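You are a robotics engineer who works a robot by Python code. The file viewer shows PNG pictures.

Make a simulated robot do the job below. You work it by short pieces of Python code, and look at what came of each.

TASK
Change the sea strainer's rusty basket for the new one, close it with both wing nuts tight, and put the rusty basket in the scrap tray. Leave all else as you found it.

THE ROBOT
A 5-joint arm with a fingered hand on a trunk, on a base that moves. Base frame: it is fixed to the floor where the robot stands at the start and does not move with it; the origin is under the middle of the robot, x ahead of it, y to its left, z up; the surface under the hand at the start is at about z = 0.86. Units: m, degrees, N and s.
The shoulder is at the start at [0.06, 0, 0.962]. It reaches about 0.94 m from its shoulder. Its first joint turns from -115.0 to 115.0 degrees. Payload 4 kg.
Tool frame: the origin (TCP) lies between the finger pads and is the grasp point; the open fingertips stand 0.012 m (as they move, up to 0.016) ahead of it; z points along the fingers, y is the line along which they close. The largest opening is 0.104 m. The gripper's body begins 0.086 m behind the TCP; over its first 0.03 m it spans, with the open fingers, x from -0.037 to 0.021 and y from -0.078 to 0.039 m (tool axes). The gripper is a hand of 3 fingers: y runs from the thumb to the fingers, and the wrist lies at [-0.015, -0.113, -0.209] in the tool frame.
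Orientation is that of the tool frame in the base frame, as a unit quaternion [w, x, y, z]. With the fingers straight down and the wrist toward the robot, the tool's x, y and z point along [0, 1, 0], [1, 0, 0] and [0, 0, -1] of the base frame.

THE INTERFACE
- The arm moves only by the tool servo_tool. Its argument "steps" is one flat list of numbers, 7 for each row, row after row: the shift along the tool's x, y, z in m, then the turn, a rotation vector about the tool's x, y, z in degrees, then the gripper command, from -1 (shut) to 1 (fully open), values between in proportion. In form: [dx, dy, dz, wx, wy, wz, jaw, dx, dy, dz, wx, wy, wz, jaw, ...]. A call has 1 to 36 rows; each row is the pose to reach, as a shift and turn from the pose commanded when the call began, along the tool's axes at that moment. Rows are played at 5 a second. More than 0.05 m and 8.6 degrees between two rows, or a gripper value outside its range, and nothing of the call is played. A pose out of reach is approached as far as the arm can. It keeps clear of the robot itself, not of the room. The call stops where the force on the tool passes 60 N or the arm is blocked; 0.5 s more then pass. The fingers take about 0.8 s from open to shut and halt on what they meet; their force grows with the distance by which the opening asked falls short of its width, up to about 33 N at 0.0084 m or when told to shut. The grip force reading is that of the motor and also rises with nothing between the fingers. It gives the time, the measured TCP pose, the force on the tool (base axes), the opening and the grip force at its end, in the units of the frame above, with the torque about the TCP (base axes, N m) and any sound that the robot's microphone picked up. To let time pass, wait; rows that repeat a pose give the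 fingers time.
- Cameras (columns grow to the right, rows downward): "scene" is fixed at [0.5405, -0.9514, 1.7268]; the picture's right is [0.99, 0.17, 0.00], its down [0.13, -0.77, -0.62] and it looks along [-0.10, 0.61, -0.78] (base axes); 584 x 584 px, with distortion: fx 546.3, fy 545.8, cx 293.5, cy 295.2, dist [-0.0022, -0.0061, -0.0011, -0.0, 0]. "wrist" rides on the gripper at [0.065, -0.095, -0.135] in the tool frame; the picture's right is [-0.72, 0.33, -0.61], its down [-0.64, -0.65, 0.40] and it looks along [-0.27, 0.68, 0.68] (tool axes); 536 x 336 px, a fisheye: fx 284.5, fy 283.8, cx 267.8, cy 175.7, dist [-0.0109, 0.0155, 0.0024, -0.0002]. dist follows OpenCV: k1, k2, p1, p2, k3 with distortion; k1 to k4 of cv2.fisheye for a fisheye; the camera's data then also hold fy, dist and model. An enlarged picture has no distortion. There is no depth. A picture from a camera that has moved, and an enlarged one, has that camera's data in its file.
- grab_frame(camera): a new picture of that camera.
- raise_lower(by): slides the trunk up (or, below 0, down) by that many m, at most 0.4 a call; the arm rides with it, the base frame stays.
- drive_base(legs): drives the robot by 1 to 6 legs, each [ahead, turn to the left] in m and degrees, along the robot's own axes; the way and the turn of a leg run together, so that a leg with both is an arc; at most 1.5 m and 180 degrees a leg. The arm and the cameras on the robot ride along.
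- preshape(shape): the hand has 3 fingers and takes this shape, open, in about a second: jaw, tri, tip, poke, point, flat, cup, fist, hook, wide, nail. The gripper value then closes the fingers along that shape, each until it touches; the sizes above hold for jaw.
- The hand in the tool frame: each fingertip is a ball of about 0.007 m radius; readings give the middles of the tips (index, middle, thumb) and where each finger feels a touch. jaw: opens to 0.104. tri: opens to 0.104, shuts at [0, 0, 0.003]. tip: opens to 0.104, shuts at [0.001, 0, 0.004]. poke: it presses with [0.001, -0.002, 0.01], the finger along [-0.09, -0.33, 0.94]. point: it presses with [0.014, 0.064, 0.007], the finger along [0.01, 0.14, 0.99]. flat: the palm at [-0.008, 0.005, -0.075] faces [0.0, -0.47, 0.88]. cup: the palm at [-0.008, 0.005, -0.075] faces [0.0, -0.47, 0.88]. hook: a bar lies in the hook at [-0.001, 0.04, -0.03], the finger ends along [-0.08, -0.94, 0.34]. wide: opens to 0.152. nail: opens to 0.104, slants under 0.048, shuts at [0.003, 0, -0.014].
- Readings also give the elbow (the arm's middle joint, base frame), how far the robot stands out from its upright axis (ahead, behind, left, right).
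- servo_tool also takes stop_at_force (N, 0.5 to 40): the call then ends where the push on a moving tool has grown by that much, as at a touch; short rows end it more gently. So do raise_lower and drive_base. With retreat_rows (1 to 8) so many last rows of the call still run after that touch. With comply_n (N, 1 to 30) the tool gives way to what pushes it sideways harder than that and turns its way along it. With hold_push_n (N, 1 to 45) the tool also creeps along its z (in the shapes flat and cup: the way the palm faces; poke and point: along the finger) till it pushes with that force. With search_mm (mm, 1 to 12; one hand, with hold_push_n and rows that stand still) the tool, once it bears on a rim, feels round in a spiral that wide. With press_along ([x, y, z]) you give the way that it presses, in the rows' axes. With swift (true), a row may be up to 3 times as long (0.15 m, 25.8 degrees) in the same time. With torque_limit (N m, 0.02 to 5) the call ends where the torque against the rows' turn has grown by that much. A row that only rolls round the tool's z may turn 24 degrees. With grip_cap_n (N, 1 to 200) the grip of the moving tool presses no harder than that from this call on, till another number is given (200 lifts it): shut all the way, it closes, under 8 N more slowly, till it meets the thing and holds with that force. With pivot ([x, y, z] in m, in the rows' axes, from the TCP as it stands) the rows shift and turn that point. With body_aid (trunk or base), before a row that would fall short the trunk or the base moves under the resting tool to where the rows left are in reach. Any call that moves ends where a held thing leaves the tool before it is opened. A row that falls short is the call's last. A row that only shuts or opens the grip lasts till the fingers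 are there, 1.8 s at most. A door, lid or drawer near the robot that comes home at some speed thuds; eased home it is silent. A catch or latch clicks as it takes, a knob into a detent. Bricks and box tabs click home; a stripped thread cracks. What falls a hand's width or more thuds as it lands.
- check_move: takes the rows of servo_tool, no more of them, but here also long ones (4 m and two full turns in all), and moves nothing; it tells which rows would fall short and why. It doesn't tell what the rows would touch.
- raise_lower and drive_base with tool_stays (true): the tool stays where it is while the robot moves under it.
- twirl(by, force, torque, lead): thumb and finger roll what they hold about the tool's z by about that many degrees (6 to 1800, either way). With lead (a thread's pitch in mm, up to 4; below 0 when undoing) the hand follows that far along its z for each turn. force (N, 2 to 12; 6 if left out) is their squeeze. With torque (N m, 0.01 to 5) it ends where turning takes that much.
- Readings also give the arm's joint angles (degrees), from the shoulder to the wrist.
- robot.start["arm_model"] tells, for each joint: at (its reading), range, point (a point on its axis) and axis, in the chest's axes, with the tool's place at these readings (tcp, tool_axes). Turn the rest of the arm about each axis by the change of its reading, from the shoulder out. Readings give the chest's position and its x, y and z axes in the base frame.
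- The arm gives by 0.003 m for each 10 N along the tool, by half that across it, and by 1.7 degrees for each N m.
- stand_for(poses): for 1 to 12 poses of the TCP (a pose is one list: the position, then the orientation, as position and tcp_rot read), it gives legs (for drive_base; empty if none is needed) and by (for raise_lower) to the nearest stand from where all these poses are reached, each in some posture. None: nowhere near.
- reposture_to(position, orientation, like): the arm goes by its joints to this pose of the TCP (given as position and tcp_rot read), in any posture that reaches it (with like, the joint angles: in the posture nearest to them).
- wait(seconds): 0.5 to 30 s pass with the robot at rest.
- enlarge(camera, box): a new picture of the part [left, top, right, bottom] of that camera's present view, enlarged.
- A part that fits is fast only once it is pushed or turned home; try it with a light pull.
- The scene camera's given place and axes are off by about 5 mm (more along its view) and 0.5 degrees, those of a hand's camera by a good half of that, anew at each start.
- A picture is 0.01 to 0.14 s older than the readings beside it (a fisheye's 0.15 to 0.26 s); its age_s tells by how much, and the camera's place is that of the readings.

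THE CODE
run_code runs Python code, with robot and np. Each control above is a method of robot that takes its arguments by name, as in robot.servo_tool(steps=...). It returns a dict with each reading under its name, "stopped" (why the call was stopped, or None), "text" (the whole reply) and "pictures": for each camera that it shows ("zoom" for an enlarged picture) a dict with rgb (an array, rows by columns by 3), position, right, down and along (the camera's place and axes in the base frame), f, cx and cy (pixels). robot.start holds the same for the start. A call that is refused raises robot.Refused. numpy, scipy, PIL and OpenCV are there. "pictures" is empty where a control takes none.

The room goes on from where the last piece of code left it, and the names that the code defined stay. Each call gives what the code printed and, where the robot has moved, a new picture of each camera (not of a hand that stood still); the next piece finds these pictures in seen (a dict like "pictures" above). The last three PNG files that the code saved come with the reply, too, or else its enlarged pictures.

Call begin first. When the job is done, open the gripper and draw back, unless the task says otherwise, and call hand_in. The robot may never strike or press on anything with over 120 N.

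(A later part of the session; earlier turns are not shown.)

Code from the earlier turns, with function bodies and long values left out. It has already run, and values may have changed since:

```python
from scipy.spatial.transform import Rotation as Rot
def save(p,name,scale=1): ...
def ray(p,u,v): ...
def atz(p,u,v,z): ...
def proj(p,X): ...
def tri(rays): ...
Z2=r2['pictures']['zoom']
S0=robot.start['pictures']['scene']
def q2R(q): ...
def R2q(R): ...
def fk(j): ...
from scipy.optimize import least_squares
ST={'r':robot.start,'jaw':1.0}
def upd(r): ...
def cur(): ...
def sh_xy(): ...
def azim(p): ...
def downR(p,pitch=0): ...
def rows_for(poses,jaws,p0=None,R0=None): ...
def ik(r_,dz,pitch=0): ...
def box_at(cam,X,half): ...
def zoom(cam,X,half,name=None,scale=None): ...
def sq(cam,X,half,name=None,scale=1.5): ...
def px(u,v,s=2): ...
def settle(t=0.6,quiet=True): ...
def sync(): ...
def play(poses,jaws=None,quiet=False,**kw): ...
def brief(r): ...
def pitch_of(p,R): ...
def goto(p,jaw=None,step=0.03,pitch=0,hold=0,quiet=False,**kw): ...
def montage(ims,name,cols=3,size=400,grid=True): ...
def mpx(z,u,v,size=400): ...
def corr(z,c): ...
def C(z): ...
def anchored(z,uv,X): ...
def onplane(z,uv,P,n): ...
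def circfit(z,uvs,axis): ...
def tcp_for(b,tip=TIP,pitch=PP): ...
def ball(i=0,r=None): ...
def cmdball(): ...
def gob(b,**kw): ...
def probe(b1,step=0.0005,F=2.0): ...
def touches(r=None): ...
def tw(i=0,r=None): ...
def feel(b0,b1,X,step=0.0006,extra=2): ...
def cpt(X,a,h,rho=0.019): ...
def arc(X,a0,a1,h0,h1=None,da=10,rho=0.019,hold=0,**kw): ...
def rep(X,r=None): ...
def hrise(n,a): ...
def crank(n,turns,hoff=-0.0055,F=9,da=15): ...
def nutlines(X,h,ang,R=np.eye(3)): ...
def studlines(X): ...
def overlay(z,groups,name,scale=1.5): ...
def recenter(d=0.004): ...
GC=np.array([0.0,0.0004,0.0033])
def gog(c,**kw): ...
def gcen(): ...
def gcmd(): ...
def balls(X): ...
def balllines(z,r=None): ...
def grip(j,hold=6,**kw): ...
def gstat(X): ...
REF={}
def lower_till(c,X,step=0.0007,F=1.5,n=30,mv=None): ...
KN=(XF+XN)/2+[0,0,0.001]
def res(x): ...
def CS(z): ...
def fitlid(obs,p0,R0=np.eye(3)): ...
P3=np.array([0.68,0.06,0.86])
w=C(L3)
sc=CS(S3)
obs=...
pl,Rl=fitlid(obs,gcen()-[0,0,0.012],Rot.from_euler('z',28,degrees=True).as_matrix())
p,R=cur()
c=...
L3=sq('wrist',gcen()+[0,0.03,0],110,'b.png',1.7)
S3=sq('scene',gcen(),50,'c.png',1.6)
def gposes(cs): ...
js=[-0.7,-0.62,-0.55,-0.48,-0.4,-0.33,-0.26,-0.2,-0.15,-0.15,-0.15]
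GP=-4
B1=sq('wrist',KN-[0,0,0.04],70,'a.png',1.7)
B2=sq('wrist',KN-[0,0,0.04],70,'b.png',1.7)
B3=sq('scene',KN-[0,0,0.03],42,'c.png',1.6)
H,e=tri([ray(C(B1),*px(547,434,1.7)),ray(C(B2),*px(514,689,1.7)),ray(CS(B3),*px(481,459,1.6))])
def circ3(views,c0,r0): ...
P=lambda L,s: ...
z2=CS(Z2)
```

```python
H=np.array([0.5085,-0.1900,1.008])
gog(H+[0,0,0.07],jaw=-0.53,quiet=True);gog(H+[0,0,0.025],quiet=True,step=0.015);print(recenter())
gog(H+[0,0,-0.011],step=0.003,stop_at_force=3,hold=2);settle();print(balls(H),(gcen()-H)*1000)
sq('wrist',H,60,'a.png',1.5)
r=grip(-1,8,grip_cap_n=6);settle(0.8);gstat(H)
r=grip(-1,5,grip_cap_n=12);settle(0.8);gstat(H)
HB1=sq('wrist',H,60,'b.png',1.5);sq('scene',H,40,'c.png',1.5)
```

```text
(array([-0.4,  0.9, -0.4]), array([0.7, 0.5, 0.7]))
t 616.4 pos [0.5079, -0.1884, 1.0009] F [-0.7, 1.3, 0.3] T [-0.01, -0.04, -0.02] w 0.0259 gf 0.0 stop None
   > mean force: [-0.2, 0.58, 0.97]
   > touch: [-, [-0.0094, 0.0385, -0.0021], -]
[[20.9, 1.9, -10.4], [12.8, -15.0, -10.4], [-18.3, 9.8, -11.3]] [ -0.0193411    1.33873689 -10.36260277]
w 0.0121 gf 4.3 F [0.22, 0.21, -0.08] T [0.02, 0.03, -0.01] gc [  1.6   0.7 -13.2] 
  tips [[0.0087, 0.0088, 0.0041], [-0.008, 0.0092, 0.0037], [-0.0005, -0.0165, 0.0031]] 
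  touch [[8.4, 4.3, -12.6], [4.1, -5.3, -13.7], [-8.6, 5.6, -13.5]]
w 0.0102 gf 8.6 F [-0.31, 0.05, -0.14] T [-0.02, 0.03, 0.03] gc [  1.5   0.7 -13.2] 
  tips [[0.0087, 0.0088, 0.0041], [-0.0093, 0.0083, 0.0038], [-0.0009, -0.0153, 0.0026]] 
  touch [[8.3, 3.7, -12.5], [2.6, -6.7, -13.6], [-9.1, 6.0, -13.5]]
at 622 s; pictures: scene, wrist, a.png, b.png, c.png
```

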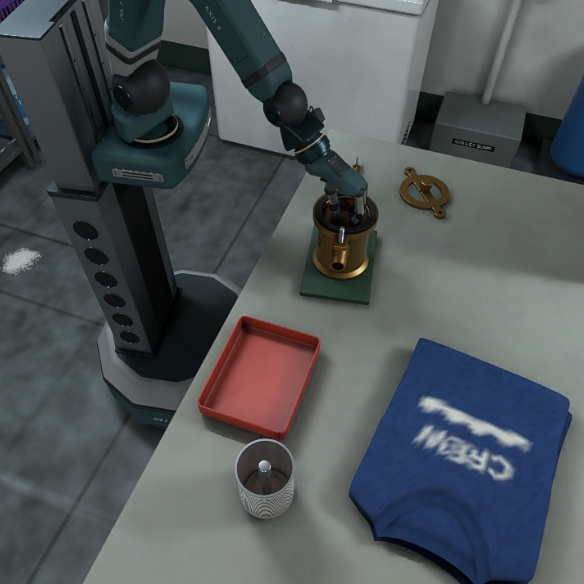

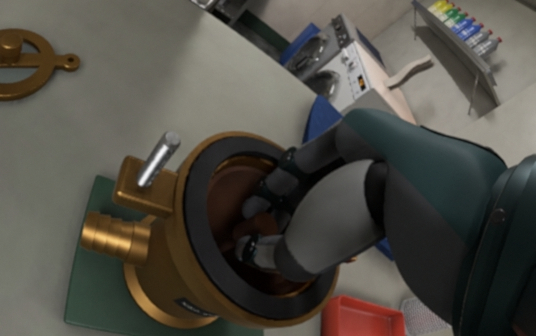

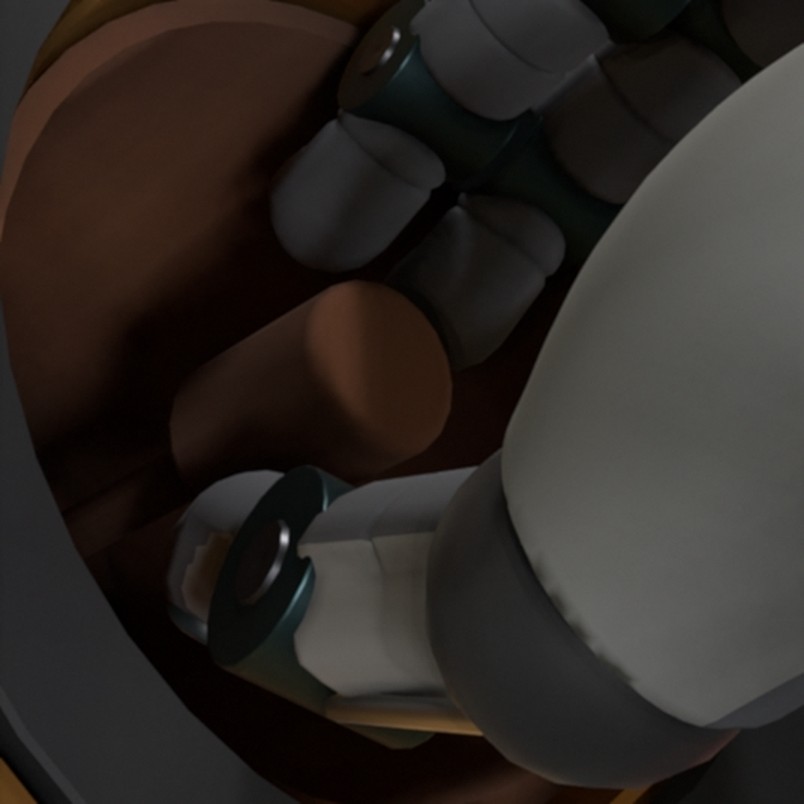

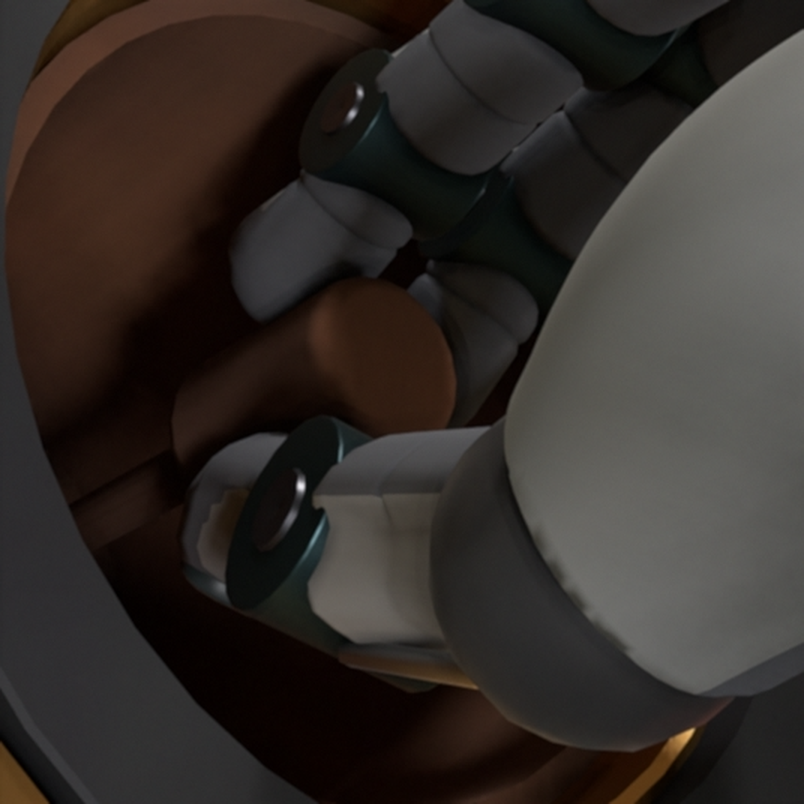

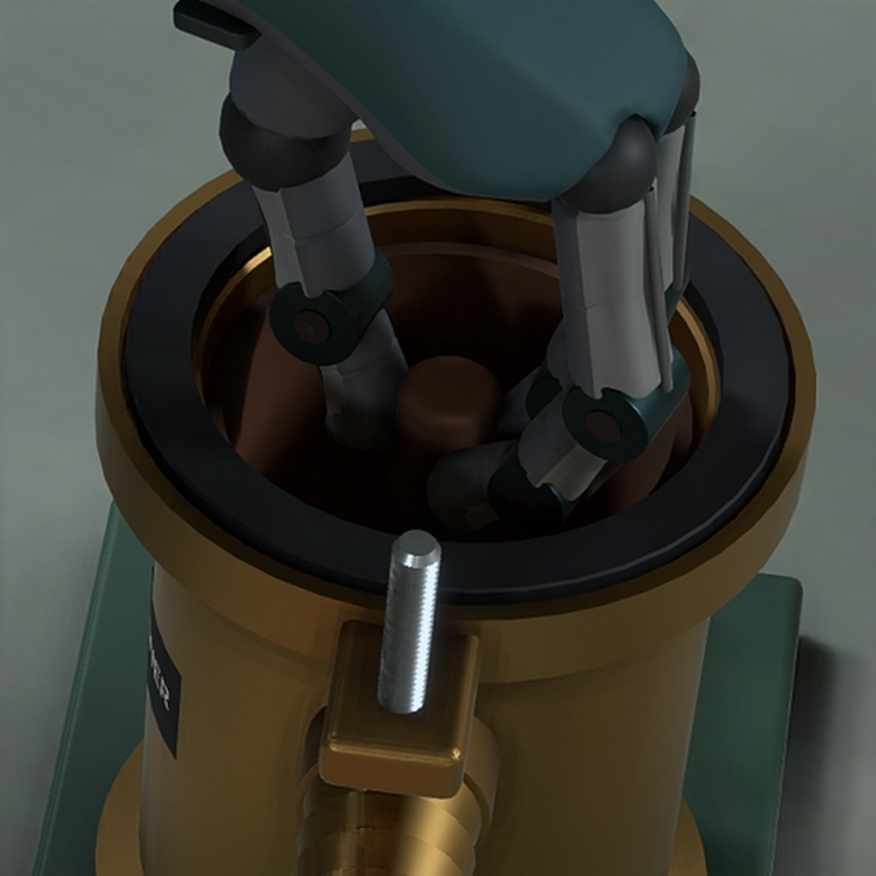

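```python
c=H+[0,0,-0.011];REF['B_grip']=dict(cmd=ST['cmd'],meas=cur(),c=c.copy())
for dz in (0.004,0.006,0.01,0.02,0.02,0.02,0.02,0.02,0.02,0.02):
    c=c+[0,0,dz];r=gog(c,step=0.003,stop_at_force=6,hold=3,quiet=True)
    f=np.array(ST['r']['mean force']);print(((c-H)*1000).round(1),r['stopped'],f,ST['r']['torque'],ST['r']['grip_width'],ST['r']['gripper_force'])
    if r['stopped'] or f[2]<-8: break
settle();gstat(H)
HB2=sq('wrist',gcen()-[0,0,0.04],100,'b.png',1.6);SB2=sq('scene',gcen()-[0,0,0.07],70,'c.png',1.6)
REF['B_clear']=dict(cmd=ST['cmd'],meas=cur(),c=c.copy(),img=HB2,s=SB2)
```

```text
[ 0.  0. -7.] None [-0.3   0.18 -1.33] [0.01, -0.01, -0.03] 0.0102 8.6
[ 0.  0. -1.] None [-0.18  0.4  -1.39] [-0.01, -0.01, -0.01] 0.0087 12.5
[0. 0. 9.] None [-0.2  -0.27 -1.78] [-0.01, -0.02, -0.02] 0.0092 12.3
[ 0.  0. 29.] None [ 0.23  0.05 -1.67] [0.0, 0.03, 0.04] 0.0092 11.7
[ 0.  0. 49.] None [-0.29  0.08 -1.51] [-0.04, -0.04, 0.02] 0.0091 11.8
[ 0.  0. 69.] None [ 0.18  0.44 -1.6 ] [0.0, 0.01, -0.02] 0.0091 11.9
[ 0.  0. 89.] None [-0.18  0.08 -1.57] [0.0, 0.0, -0.01] 0.0093 12.1
[  0.   0. 109.] None [-0.02 -0.12 -1.48] [-0.01, 0.02, 0.0] 0.0093 11.5
[  0.   0. 129.] None [ 0.09  0.18 -1.54] [0.03, 0.0, -0.01] 0.0084 12.0
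[  0.   0. 149.] None [-0.03  0.04 -1.51] [-0.03, 0.0, 0.01] 0.0085 12.4
w 0.0085 gf 12.1 F [-0.01, -0.07, -1.34] T [0.02, 0.0, 0.02] gc [ -0.    0.7 149. ] 
  tips [[0.0087, 0.0088, 0.0041], [-0.0092, 0.0089, 0.0037], [-0.0005, -0.0148, 0.0027]] 
  touch [[8.5, 4.0, 148.9], [2.4, -7.0, 148.7], [-9.3, 3.8, 147.9]]
at 642 s; pictures: scene, wrist, b.png, c.png
```

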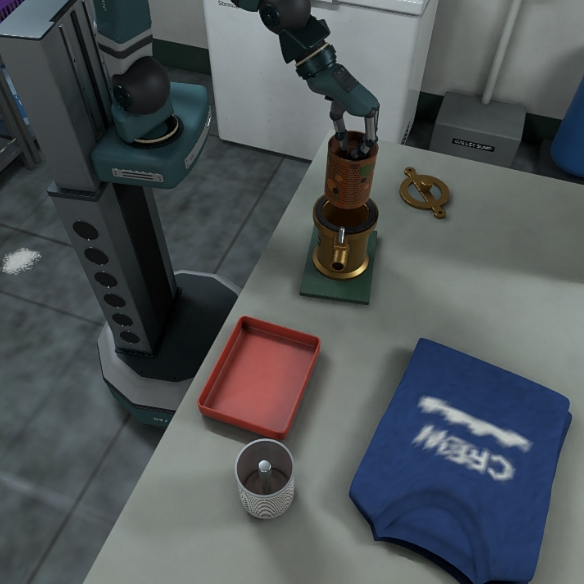

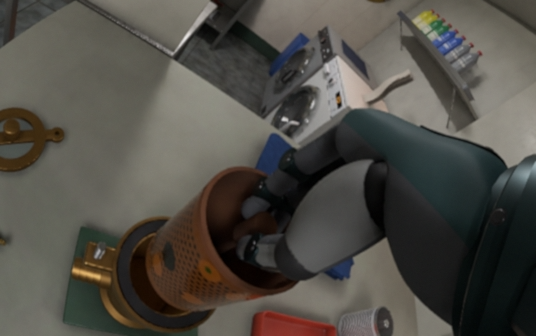

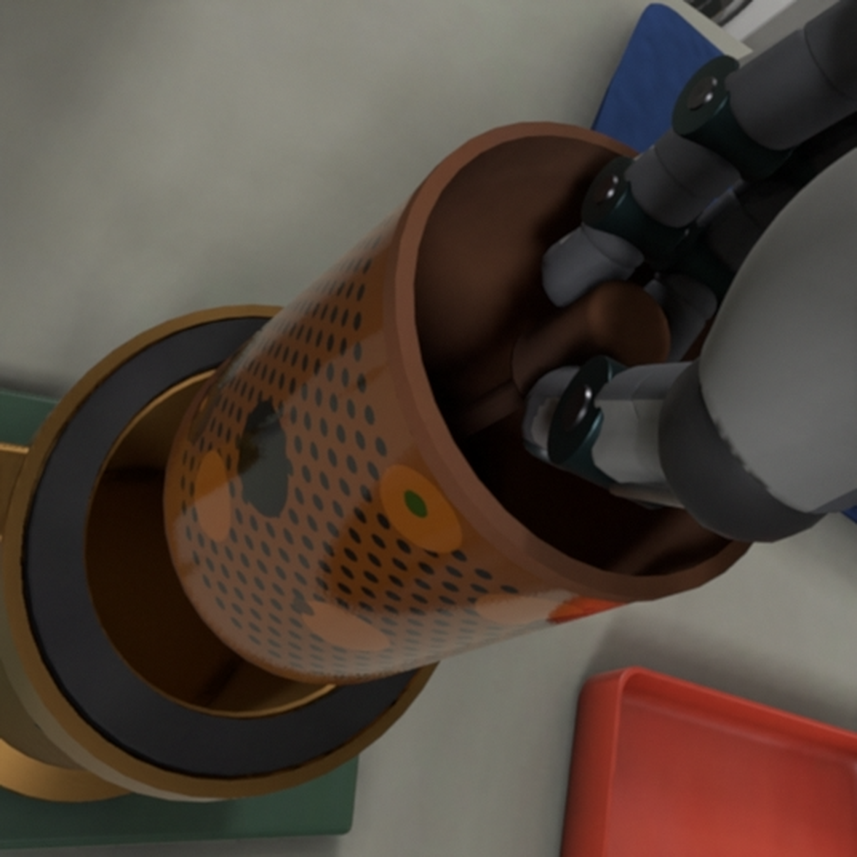

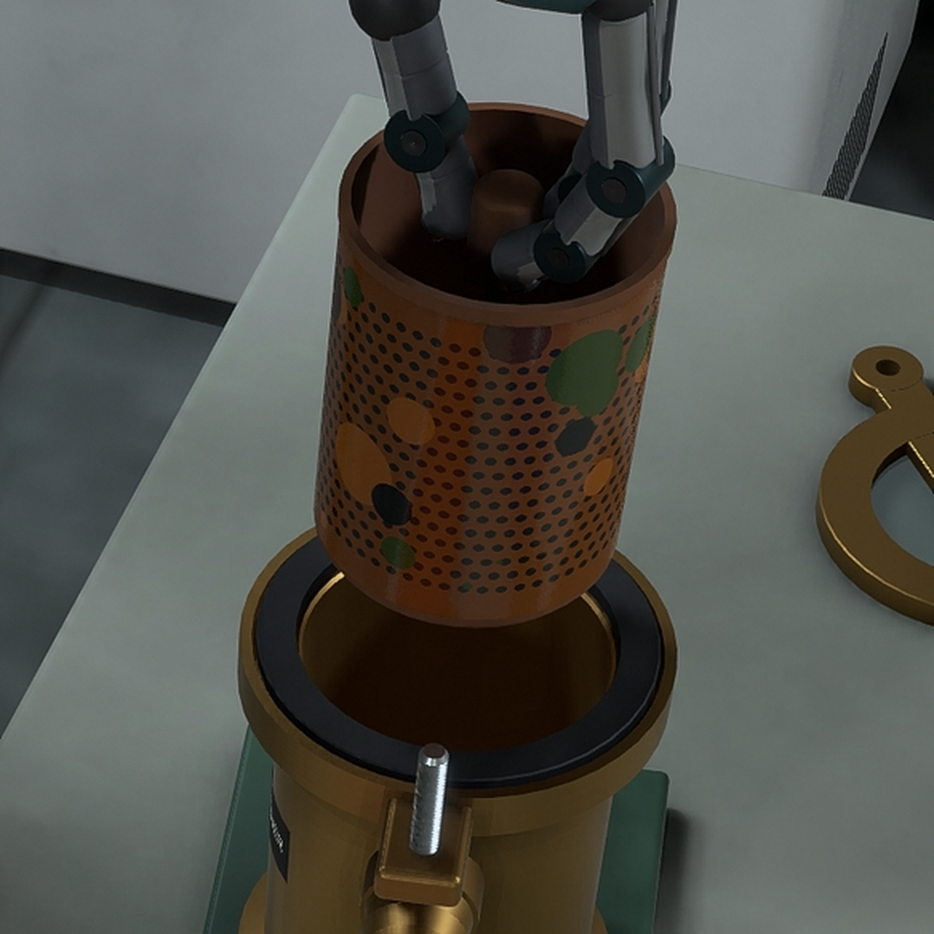

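```python
bb=onplane(CS(SB2),px(470,627,1.6),np.array([0.5085,-0.190-0.040,0]),np.array([0,1,0.]));print('bottom',bb,'below gc',gcen()[2]-bb[2])
gog(H+[0,0,0.185],step=0.012,quiet=True)
TR=np.mean([atz(CS(S0),u,v,0.885) for u,v in [(243,316),(322,337),(285,438),(197,408)]],0);print(TR)
gog([0.42,-0.38,1.193],step=0.015,quiet=True);settle()
T1=robot.grab_frame(camera='wrist')['pictures']['wrist'];save(T1,'a.png',2)
gog([TR[0],TR[1],1.193],step=0.015,quiet=True);gog([TR[0],TR[1],1.03],step=0.015,quiet=True,stop_at_force=4);settle();gstat(TR)
T2=sq('wrist',TR,130,'b.png',1.6);T3=sq('scene',TR,85,'c.png',1.6)
```

```text
bottom [ 0.51309326 -0.23        1.05646594] below gc 0.1005707702366434
[ 0.40401082 -0.48306259  0.885     ]
w 0.0094 gf 12.0 F [-0.3, -0.33, -1.51] T [-0.01, 0.02, -0.02] gc [  1.5   0.6 144.7] 
  tips [[0.0094, 0.0106, 0.0034], [-0.009, 0.0087, 0.0039], [-0.0006, -0.0159, 0.0031]] 
  touch [[9.9, -1.0, 144.5], [-1.7, -6.3, 144.4], [-4.4, 8.7, 143.6]]
at 657 s; pictures: scene, wrist, a.png, b.png, c.png
```

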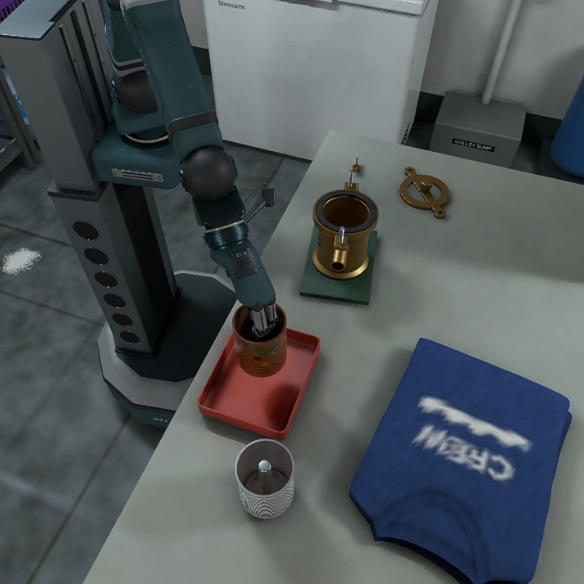

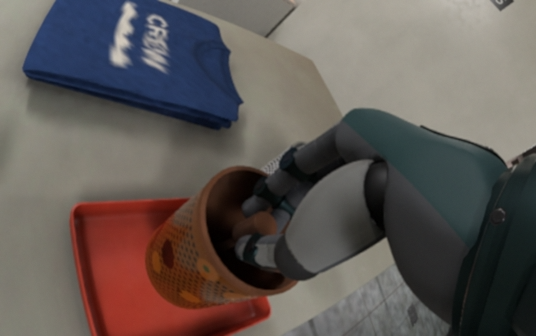

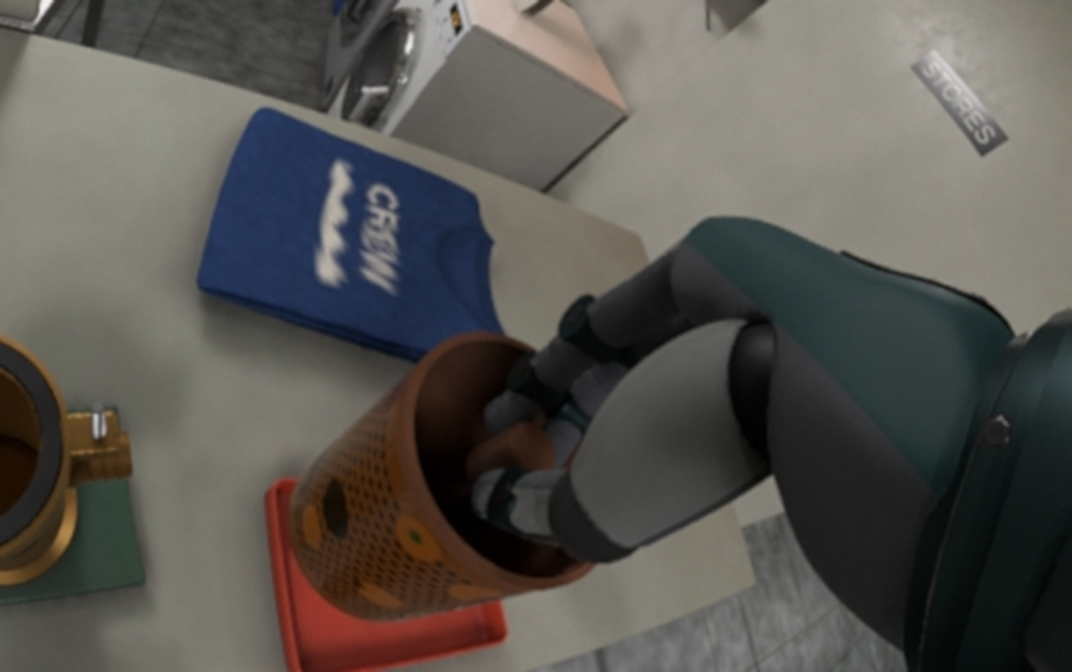

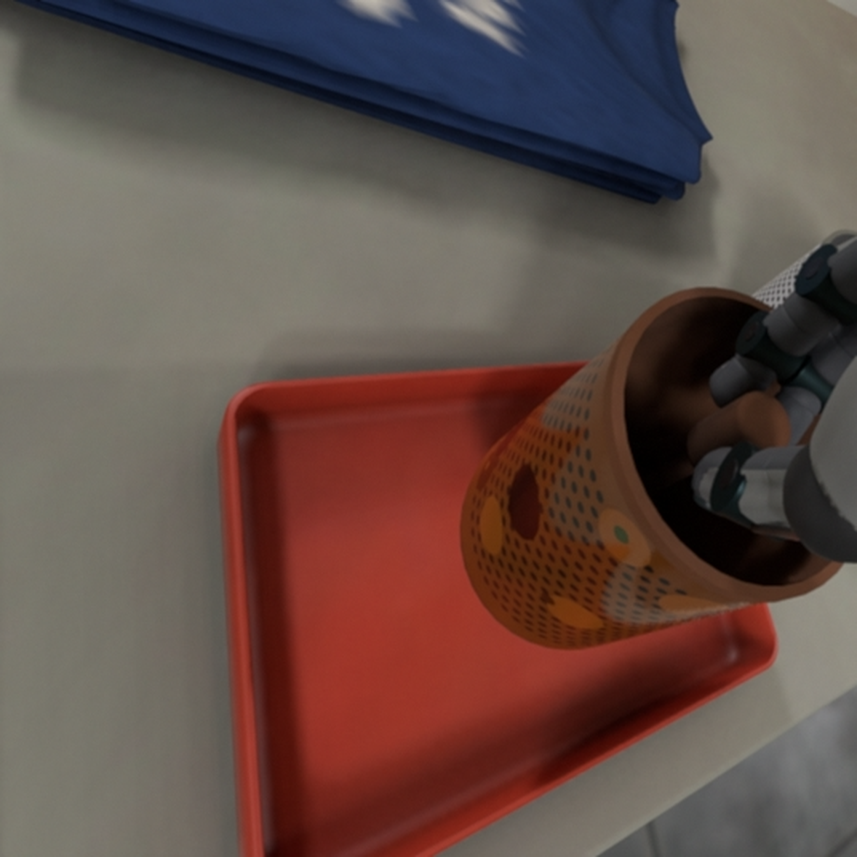

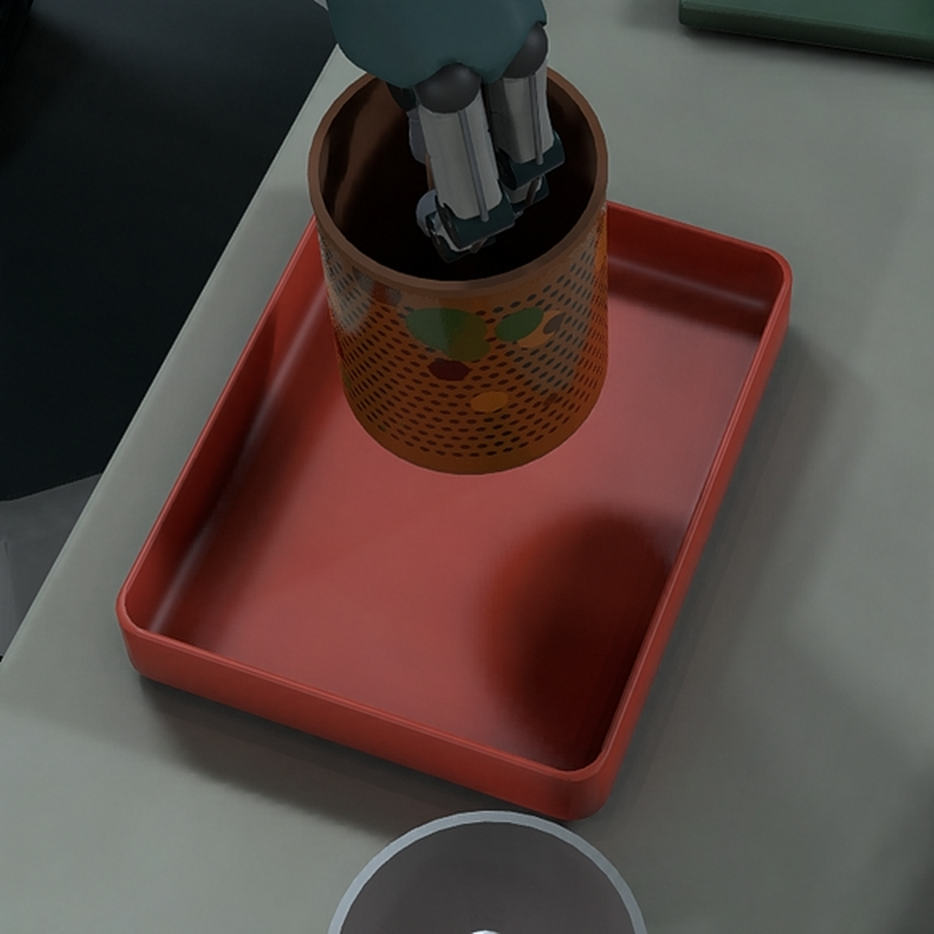

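```python
T0=np.array([TR[0],TR[1],0.86])
gog(T0+[0,0,0.118],step=0.005,quiet=True,stop_at_force=3);print(ST['last']['stopped'])
c=lower_till(gcmd(),T0,step=0.001,n=25,F=1.5);gstat(T0)
play([ST['cmd']]*7,[-0.8,-0.75,-0.68,-0.62,-0.62,-0.62,-0.62],quiet=True);settle();gstat(T0)
gog(c+[0,0,0.04],step=0.004,quiet=True,stop_at_force=3);print(ST['last']['stopped'])
gog(c+[0,0,0.10],quiet=True);settle()
NB=np.array([0.452,-0.679,0.968])
gog(NB+[-0.03,0.03,0.08],jaw=0.2,quiet=True);settle();print(ST['r']['joint angles'])
NB1=sq('wrist',NB,70,'a.png',1.6)
gog(NB+[-0.045,-0.01,0.06],quiet=True);settle();print(ST['r']['joint angles'])
NB2=sq('wrist',NB,70,'b.png',1.6)
```

```text
None
contact at [  0.   0. 105.] [-0.23 -0.01  1.5 ]
w 0.0085 gf 12.5 F [-0.39, -0.04, -0.13] T [-0.01, 0.01, 0.01] gc [ 8.00e-01 -1.00e-01  1.06e+02] 
  tips [[0.0094, 0.009, 0.0032], [-0.009, 0.0087, 0.0039], [-0.0002, -0.0163, 0.0034]] 
  touch [[9.6, -1.2, 105.6], [-2.0, -7.7, 106.1], [-5.0, 8.5, 105.3]]
w 0.019 gf 0.0 F [-0.28, 0.47, 0.04] T [-0.03, 0.01, 0.0] gc [  0.5   0.8 105.1] 
  tips [[0.0085, 0.0173, 0.0036], [-0.0089, 0.0168, 0.0041], [-0.0006, -0.0179, 0.0031]] 
  touch [None, [13.9, -34.8, 112.4], None]
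None
[61.9, 44.9, 0.0, 63.1, 0.0, 31.1, -0.1]
[64.3, 52.0, 0.0, 53.9, 0.0, 33.1, 0.1]
at 683 s; pictures: scene, wrist, a.png, b.png
```

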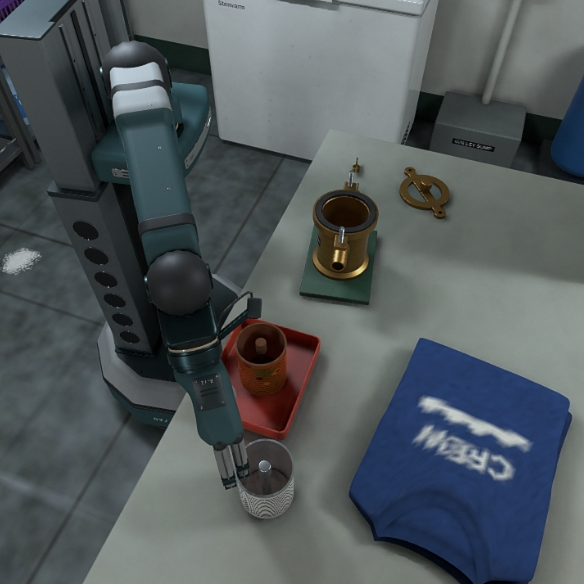

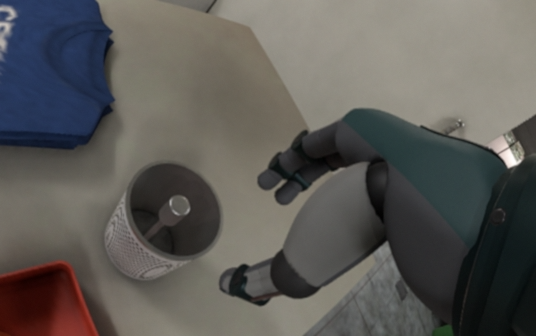

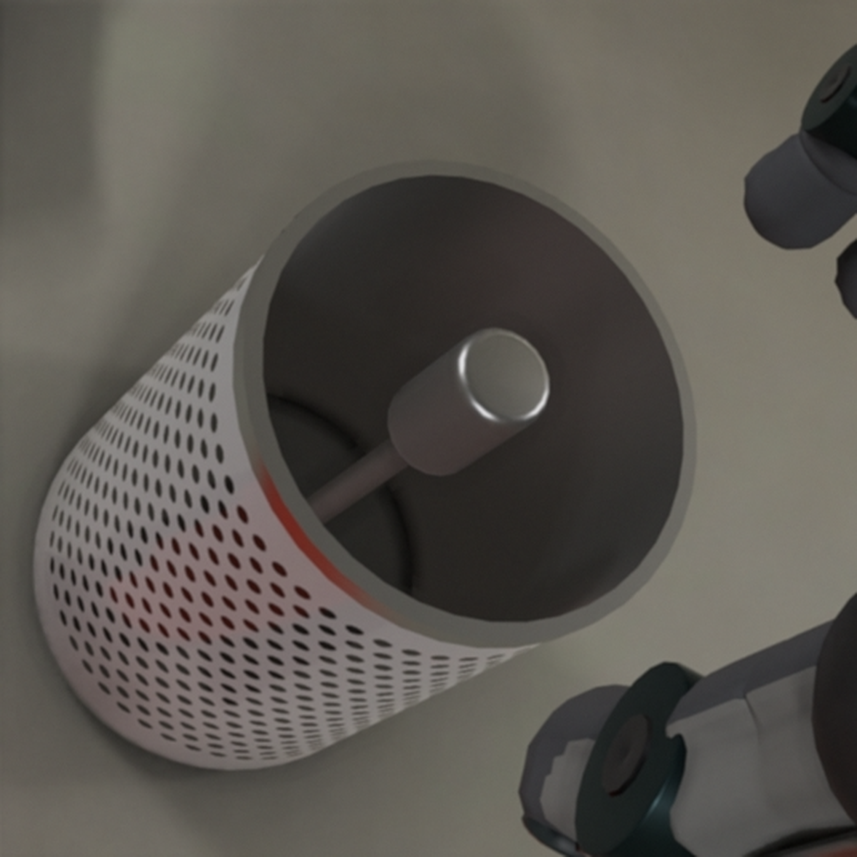

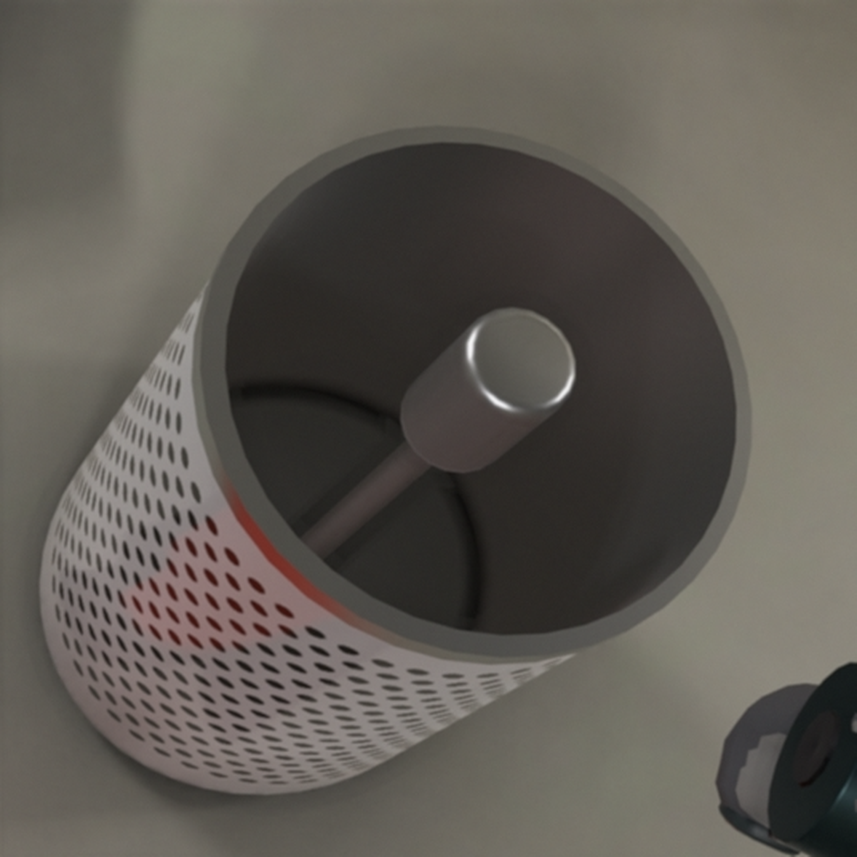

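```python
NB,e=tri([ray(C(NB1),*px(506,374,1.6)),ray(C(NB2),*px(522,358,1.6)),ray(CS(Z2),289,238)]);print(NB,e)
print(atz(C(NB1),*px(506,374,1.6),0.973),atz(C(NB2),*px(522,358,1.6),0.973))
NB=(atz(C(NB1),*px(506,374,1.6),0.973)+atz(C(NB2),*px(522,358,1.6),0.973))/2
gog(NB+[0,0,0.05],jaw=-0.55,quiet=True);gog(NB+[0,0,0.022],quiet=True,step=0.015);print(recenter(),ST['r']['joint angles'])
settle();NB3=sq('wrist',NB,50,'a.png',1.5)
overlay(C(NB3),[([NB+0.0085*np.c_[np.cos(np.arange(26)/4),np.sin(np.arange(26)/4),np.zeros(26)]],'red'),(balllines(C(NB3)),'yellow')],'a.png')
```

```text
[ 0.4516384  -0.68179224  0.97545643] [np.float64(0.001441162370584332), np.float64(0.0004546691994877979), np.float64(0.0009900685222666355)]
[ 0.45047046 -0.6838874   0.973     ] [ 0.45252039 -0.6833226   0.973     ]
(array([ 1.1,  1.1, -1.1]), array([0.5, 0.8, 0.6])) [61.2, 58.0, 0.0, 48.0, 0.0, 33.1, 0.2]
at 691 s; pictures: scene, wrist, a.png
```

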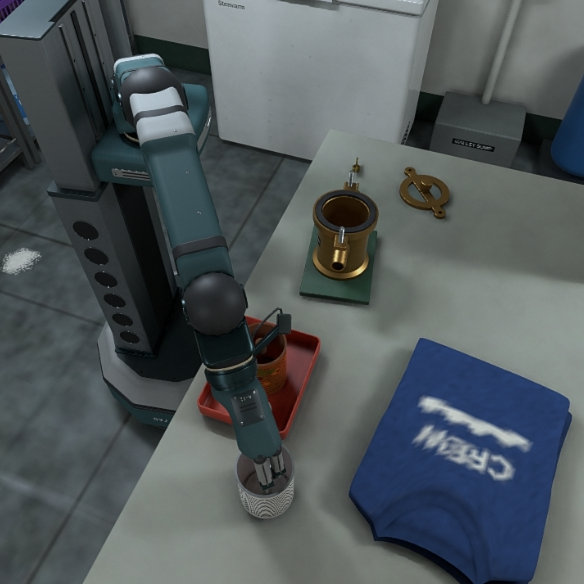

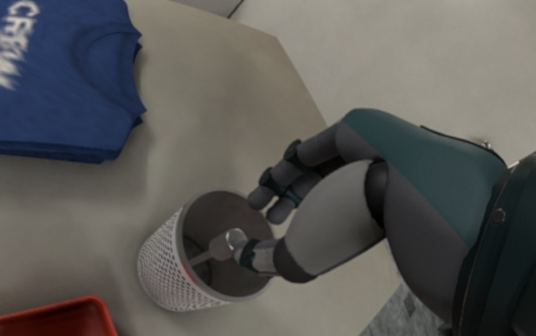

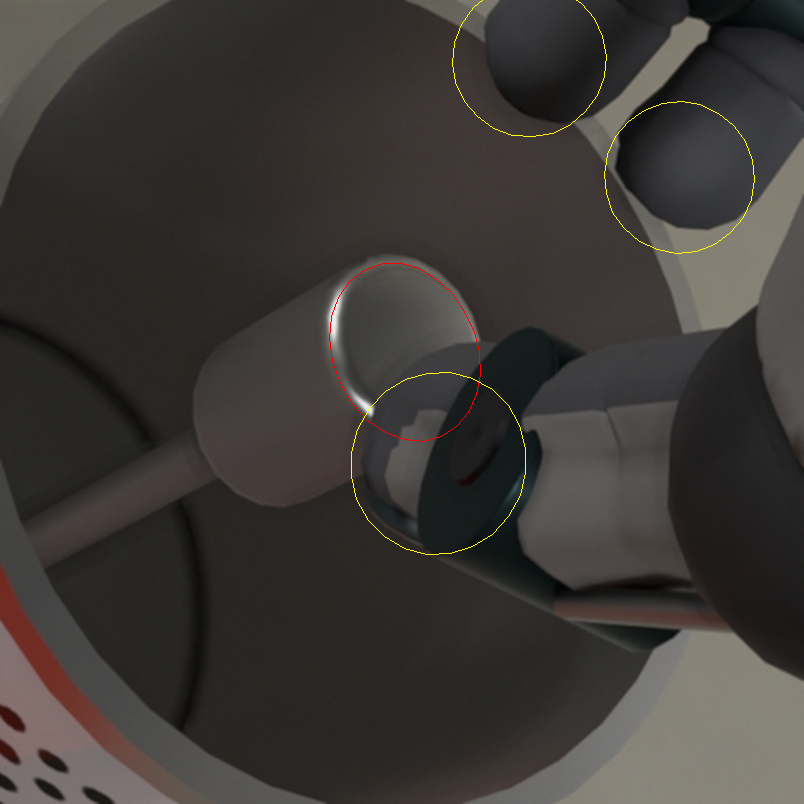

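```python
NB[2]=0.974
gog(NB+[0,0,-0.009],jaw=-0.57,step=0.003,stop_at_force=3,hold=2);settle();print(balls(NB),(gcen()-NB)*1000)
r=grip(-1,8,grip_cap_n=6);settle(0.8);gstat(NB)
r=grip(-1,8,grip_cap_n=12);settle(0.8);gstat(NB)
NB4=sq('wrist',NB,60,'a.png',1.5)
gog(NB+[0,0,0.02],step=0.003,quiet=True,hold=3);settle();gstat(NB)
NB5=sq('wrist',gcen()-[0,0,0.04],100,'b.png',1.6)
```

```text
t 693.6 pos [0.4514, -0.6837, 0.9684] F [-0.3, -0.8, -1.0] T [-0.02, -0.03, -0.01] w 0.0235 gf 0.1 stop None
   > mean force: [-0.3, 0.03, -0.26]
[[17.3, -12.3, -7.5], [1.3, -20.1, -7.4], [-9.4, 17.1, -9.6]] [ 0.31595797 -0.64575405 -8.76338889]
w 0.0064 gf 6.1 F [0.15, 0.37, -0.16] T [0.0, -0.02, 0.01] gc [ 0.3 -0.5 -8.7] 
  tips [[0.0085, 0.0096, 0.0055], [-0.0091, 0.007, 0.0041], [0.0002, -0.0163, 0.0035]] 
  touch [[8.9, -2.8, -9.5], [-1.2, -5.8, -8.2], [-4.4, 9.7, -10.0]]
w 0.0049 gf 12.2 F [-0.04, 0.01, 0.05] T [0.0, 0.04, 0.0] gc [ 0.3 -0.7 -8.9] 
  tips [[0.0105, 0.0097, 0.005], [-0.0082, 0.0058, 0.0043], [0.0002, -0.0147, 0.0026]] 
  touch [[9.8, -1.8, -10.0], [-1.7, -4.6, -10.8], [-4.0, 8.5, -9.0]]
w 0.0049 gf 12.0 F [0.19, 0.25, -1.88] T [0.02, -0.01, 0.04] gc [-0.2 -1.  19.8] 
  tips [[0.0105, 0.0097, 0.005], [-0.0092, 0.006, 0.0042], [0.0002, -0.0147, 0.0026]] 
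  touch [[8.4, -2.8, 18.6], [-3.9, -5.6, 19.6], [-4.2, 8.6, 17.9]]
at 703 s; pictures: scene, wrist, a.png, b.png
```

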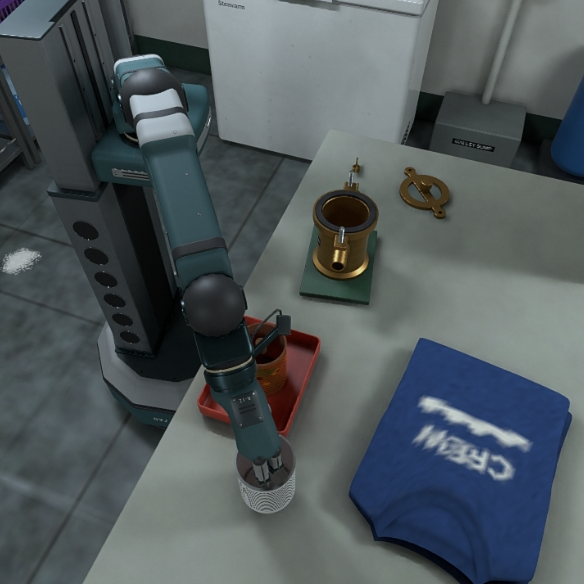

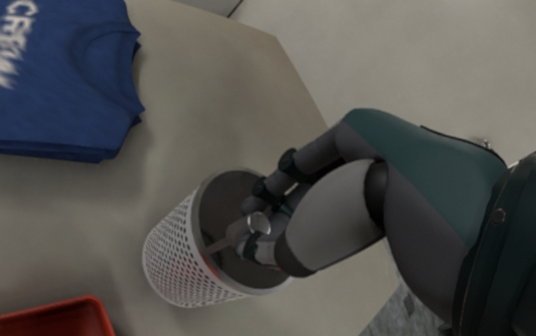

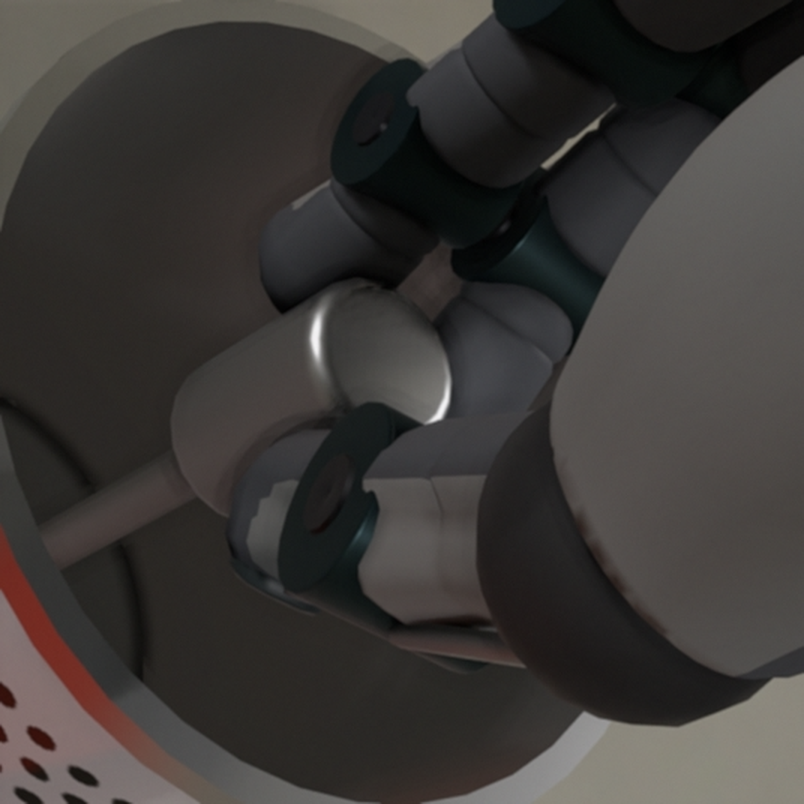

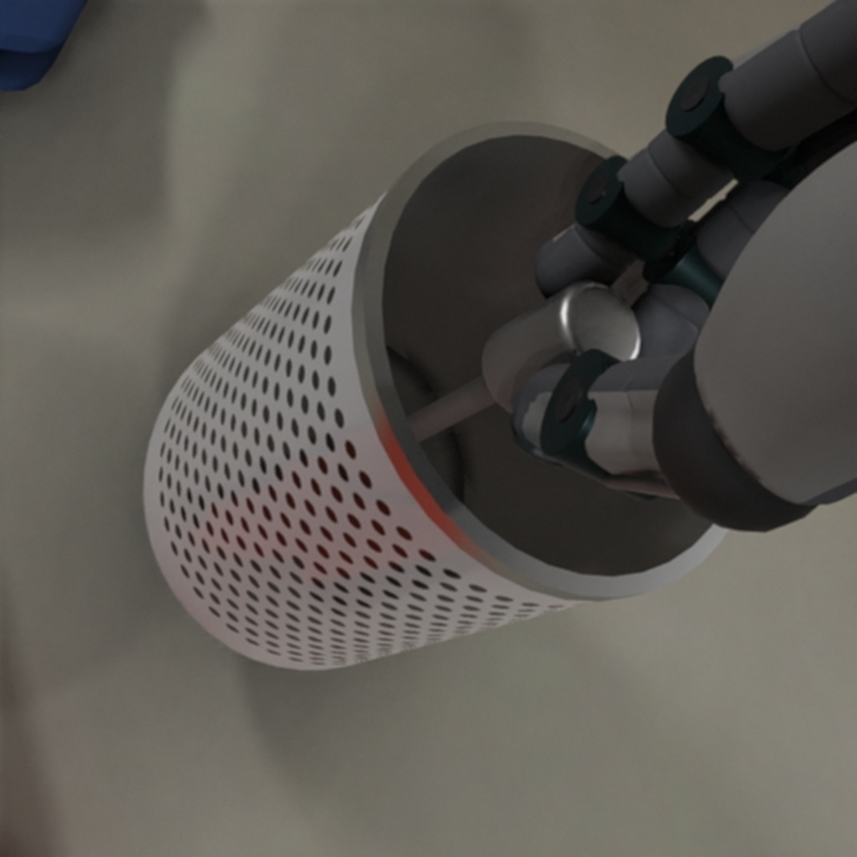

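```python
gog([NB[0]+0.005,NB[1]+0.01,1.115],step=0.012,quiet=True);print(ST['r']['joint angles'],ST['last']['stopped'])
gog([0.50,-0.48,1.193],step=0.015,quiet=True)
gog(H+[0,0,0.185],step=0.015,quiet=True)
gog(H+[0,0,0.14],step=0.01,quiet=True,stop_at_force=3);print(ST['last']['stopped']);print(recenter(0.003));settle();gstat(H)
HB3=sq('wrist',gcen()-[0,0,0.04],100);SB3=sq('scene',gcen()-[0,0,0.07],70)
def ring(c,r_,R=np.eye(3)): 
    t=np.radians(np.arange(0,361,10));return np.array(c)+(r_*np.c_[np.cos(t),np.sin(t),0*t])@R.T
g=gcen();BC=np.array([0.5085,-0.1905,0])
G=[([ring([BC[0],BC[1],g[2]+0.0045],0.042),ring([BC[0],BC[1],g[2]-0.104],0.0405)],'cyan'),([ring(BC+[0,0,1.011],0.044),ring(BC+[0,0,1.0174],0.0455)],'red')]
overlay(C(HB3),G,'b.png',1.7);overlay(CS(SB3),G,'c.png',1.7)
```

```text
[60.6, 54.8, 0.0, 34.3, 0.0, 49.8, 0.2] None
None
(array([-0.8, -0.5,  0.2]), array([0.8, 0.5, 0.9]))
w 0.0057 gf 12.0 F [0.06, 0.04, -1.38] T [0.02, -0.03, 0.01] gc [ -0.3  -1.  138.9] 
  tips [[0.0093, 0.0106, 0.005], [-0.0092, 0.006, 0.0042], [-0.0005, -0.0151, 0.0034]] 
  touch [[7.4, 2.8, 137.4], [-0.2, -7.2, 137.8], [-9.4, 3.9, 139.0]]
at 722 s; pictures: scene, wrist, b.png, c.png
```

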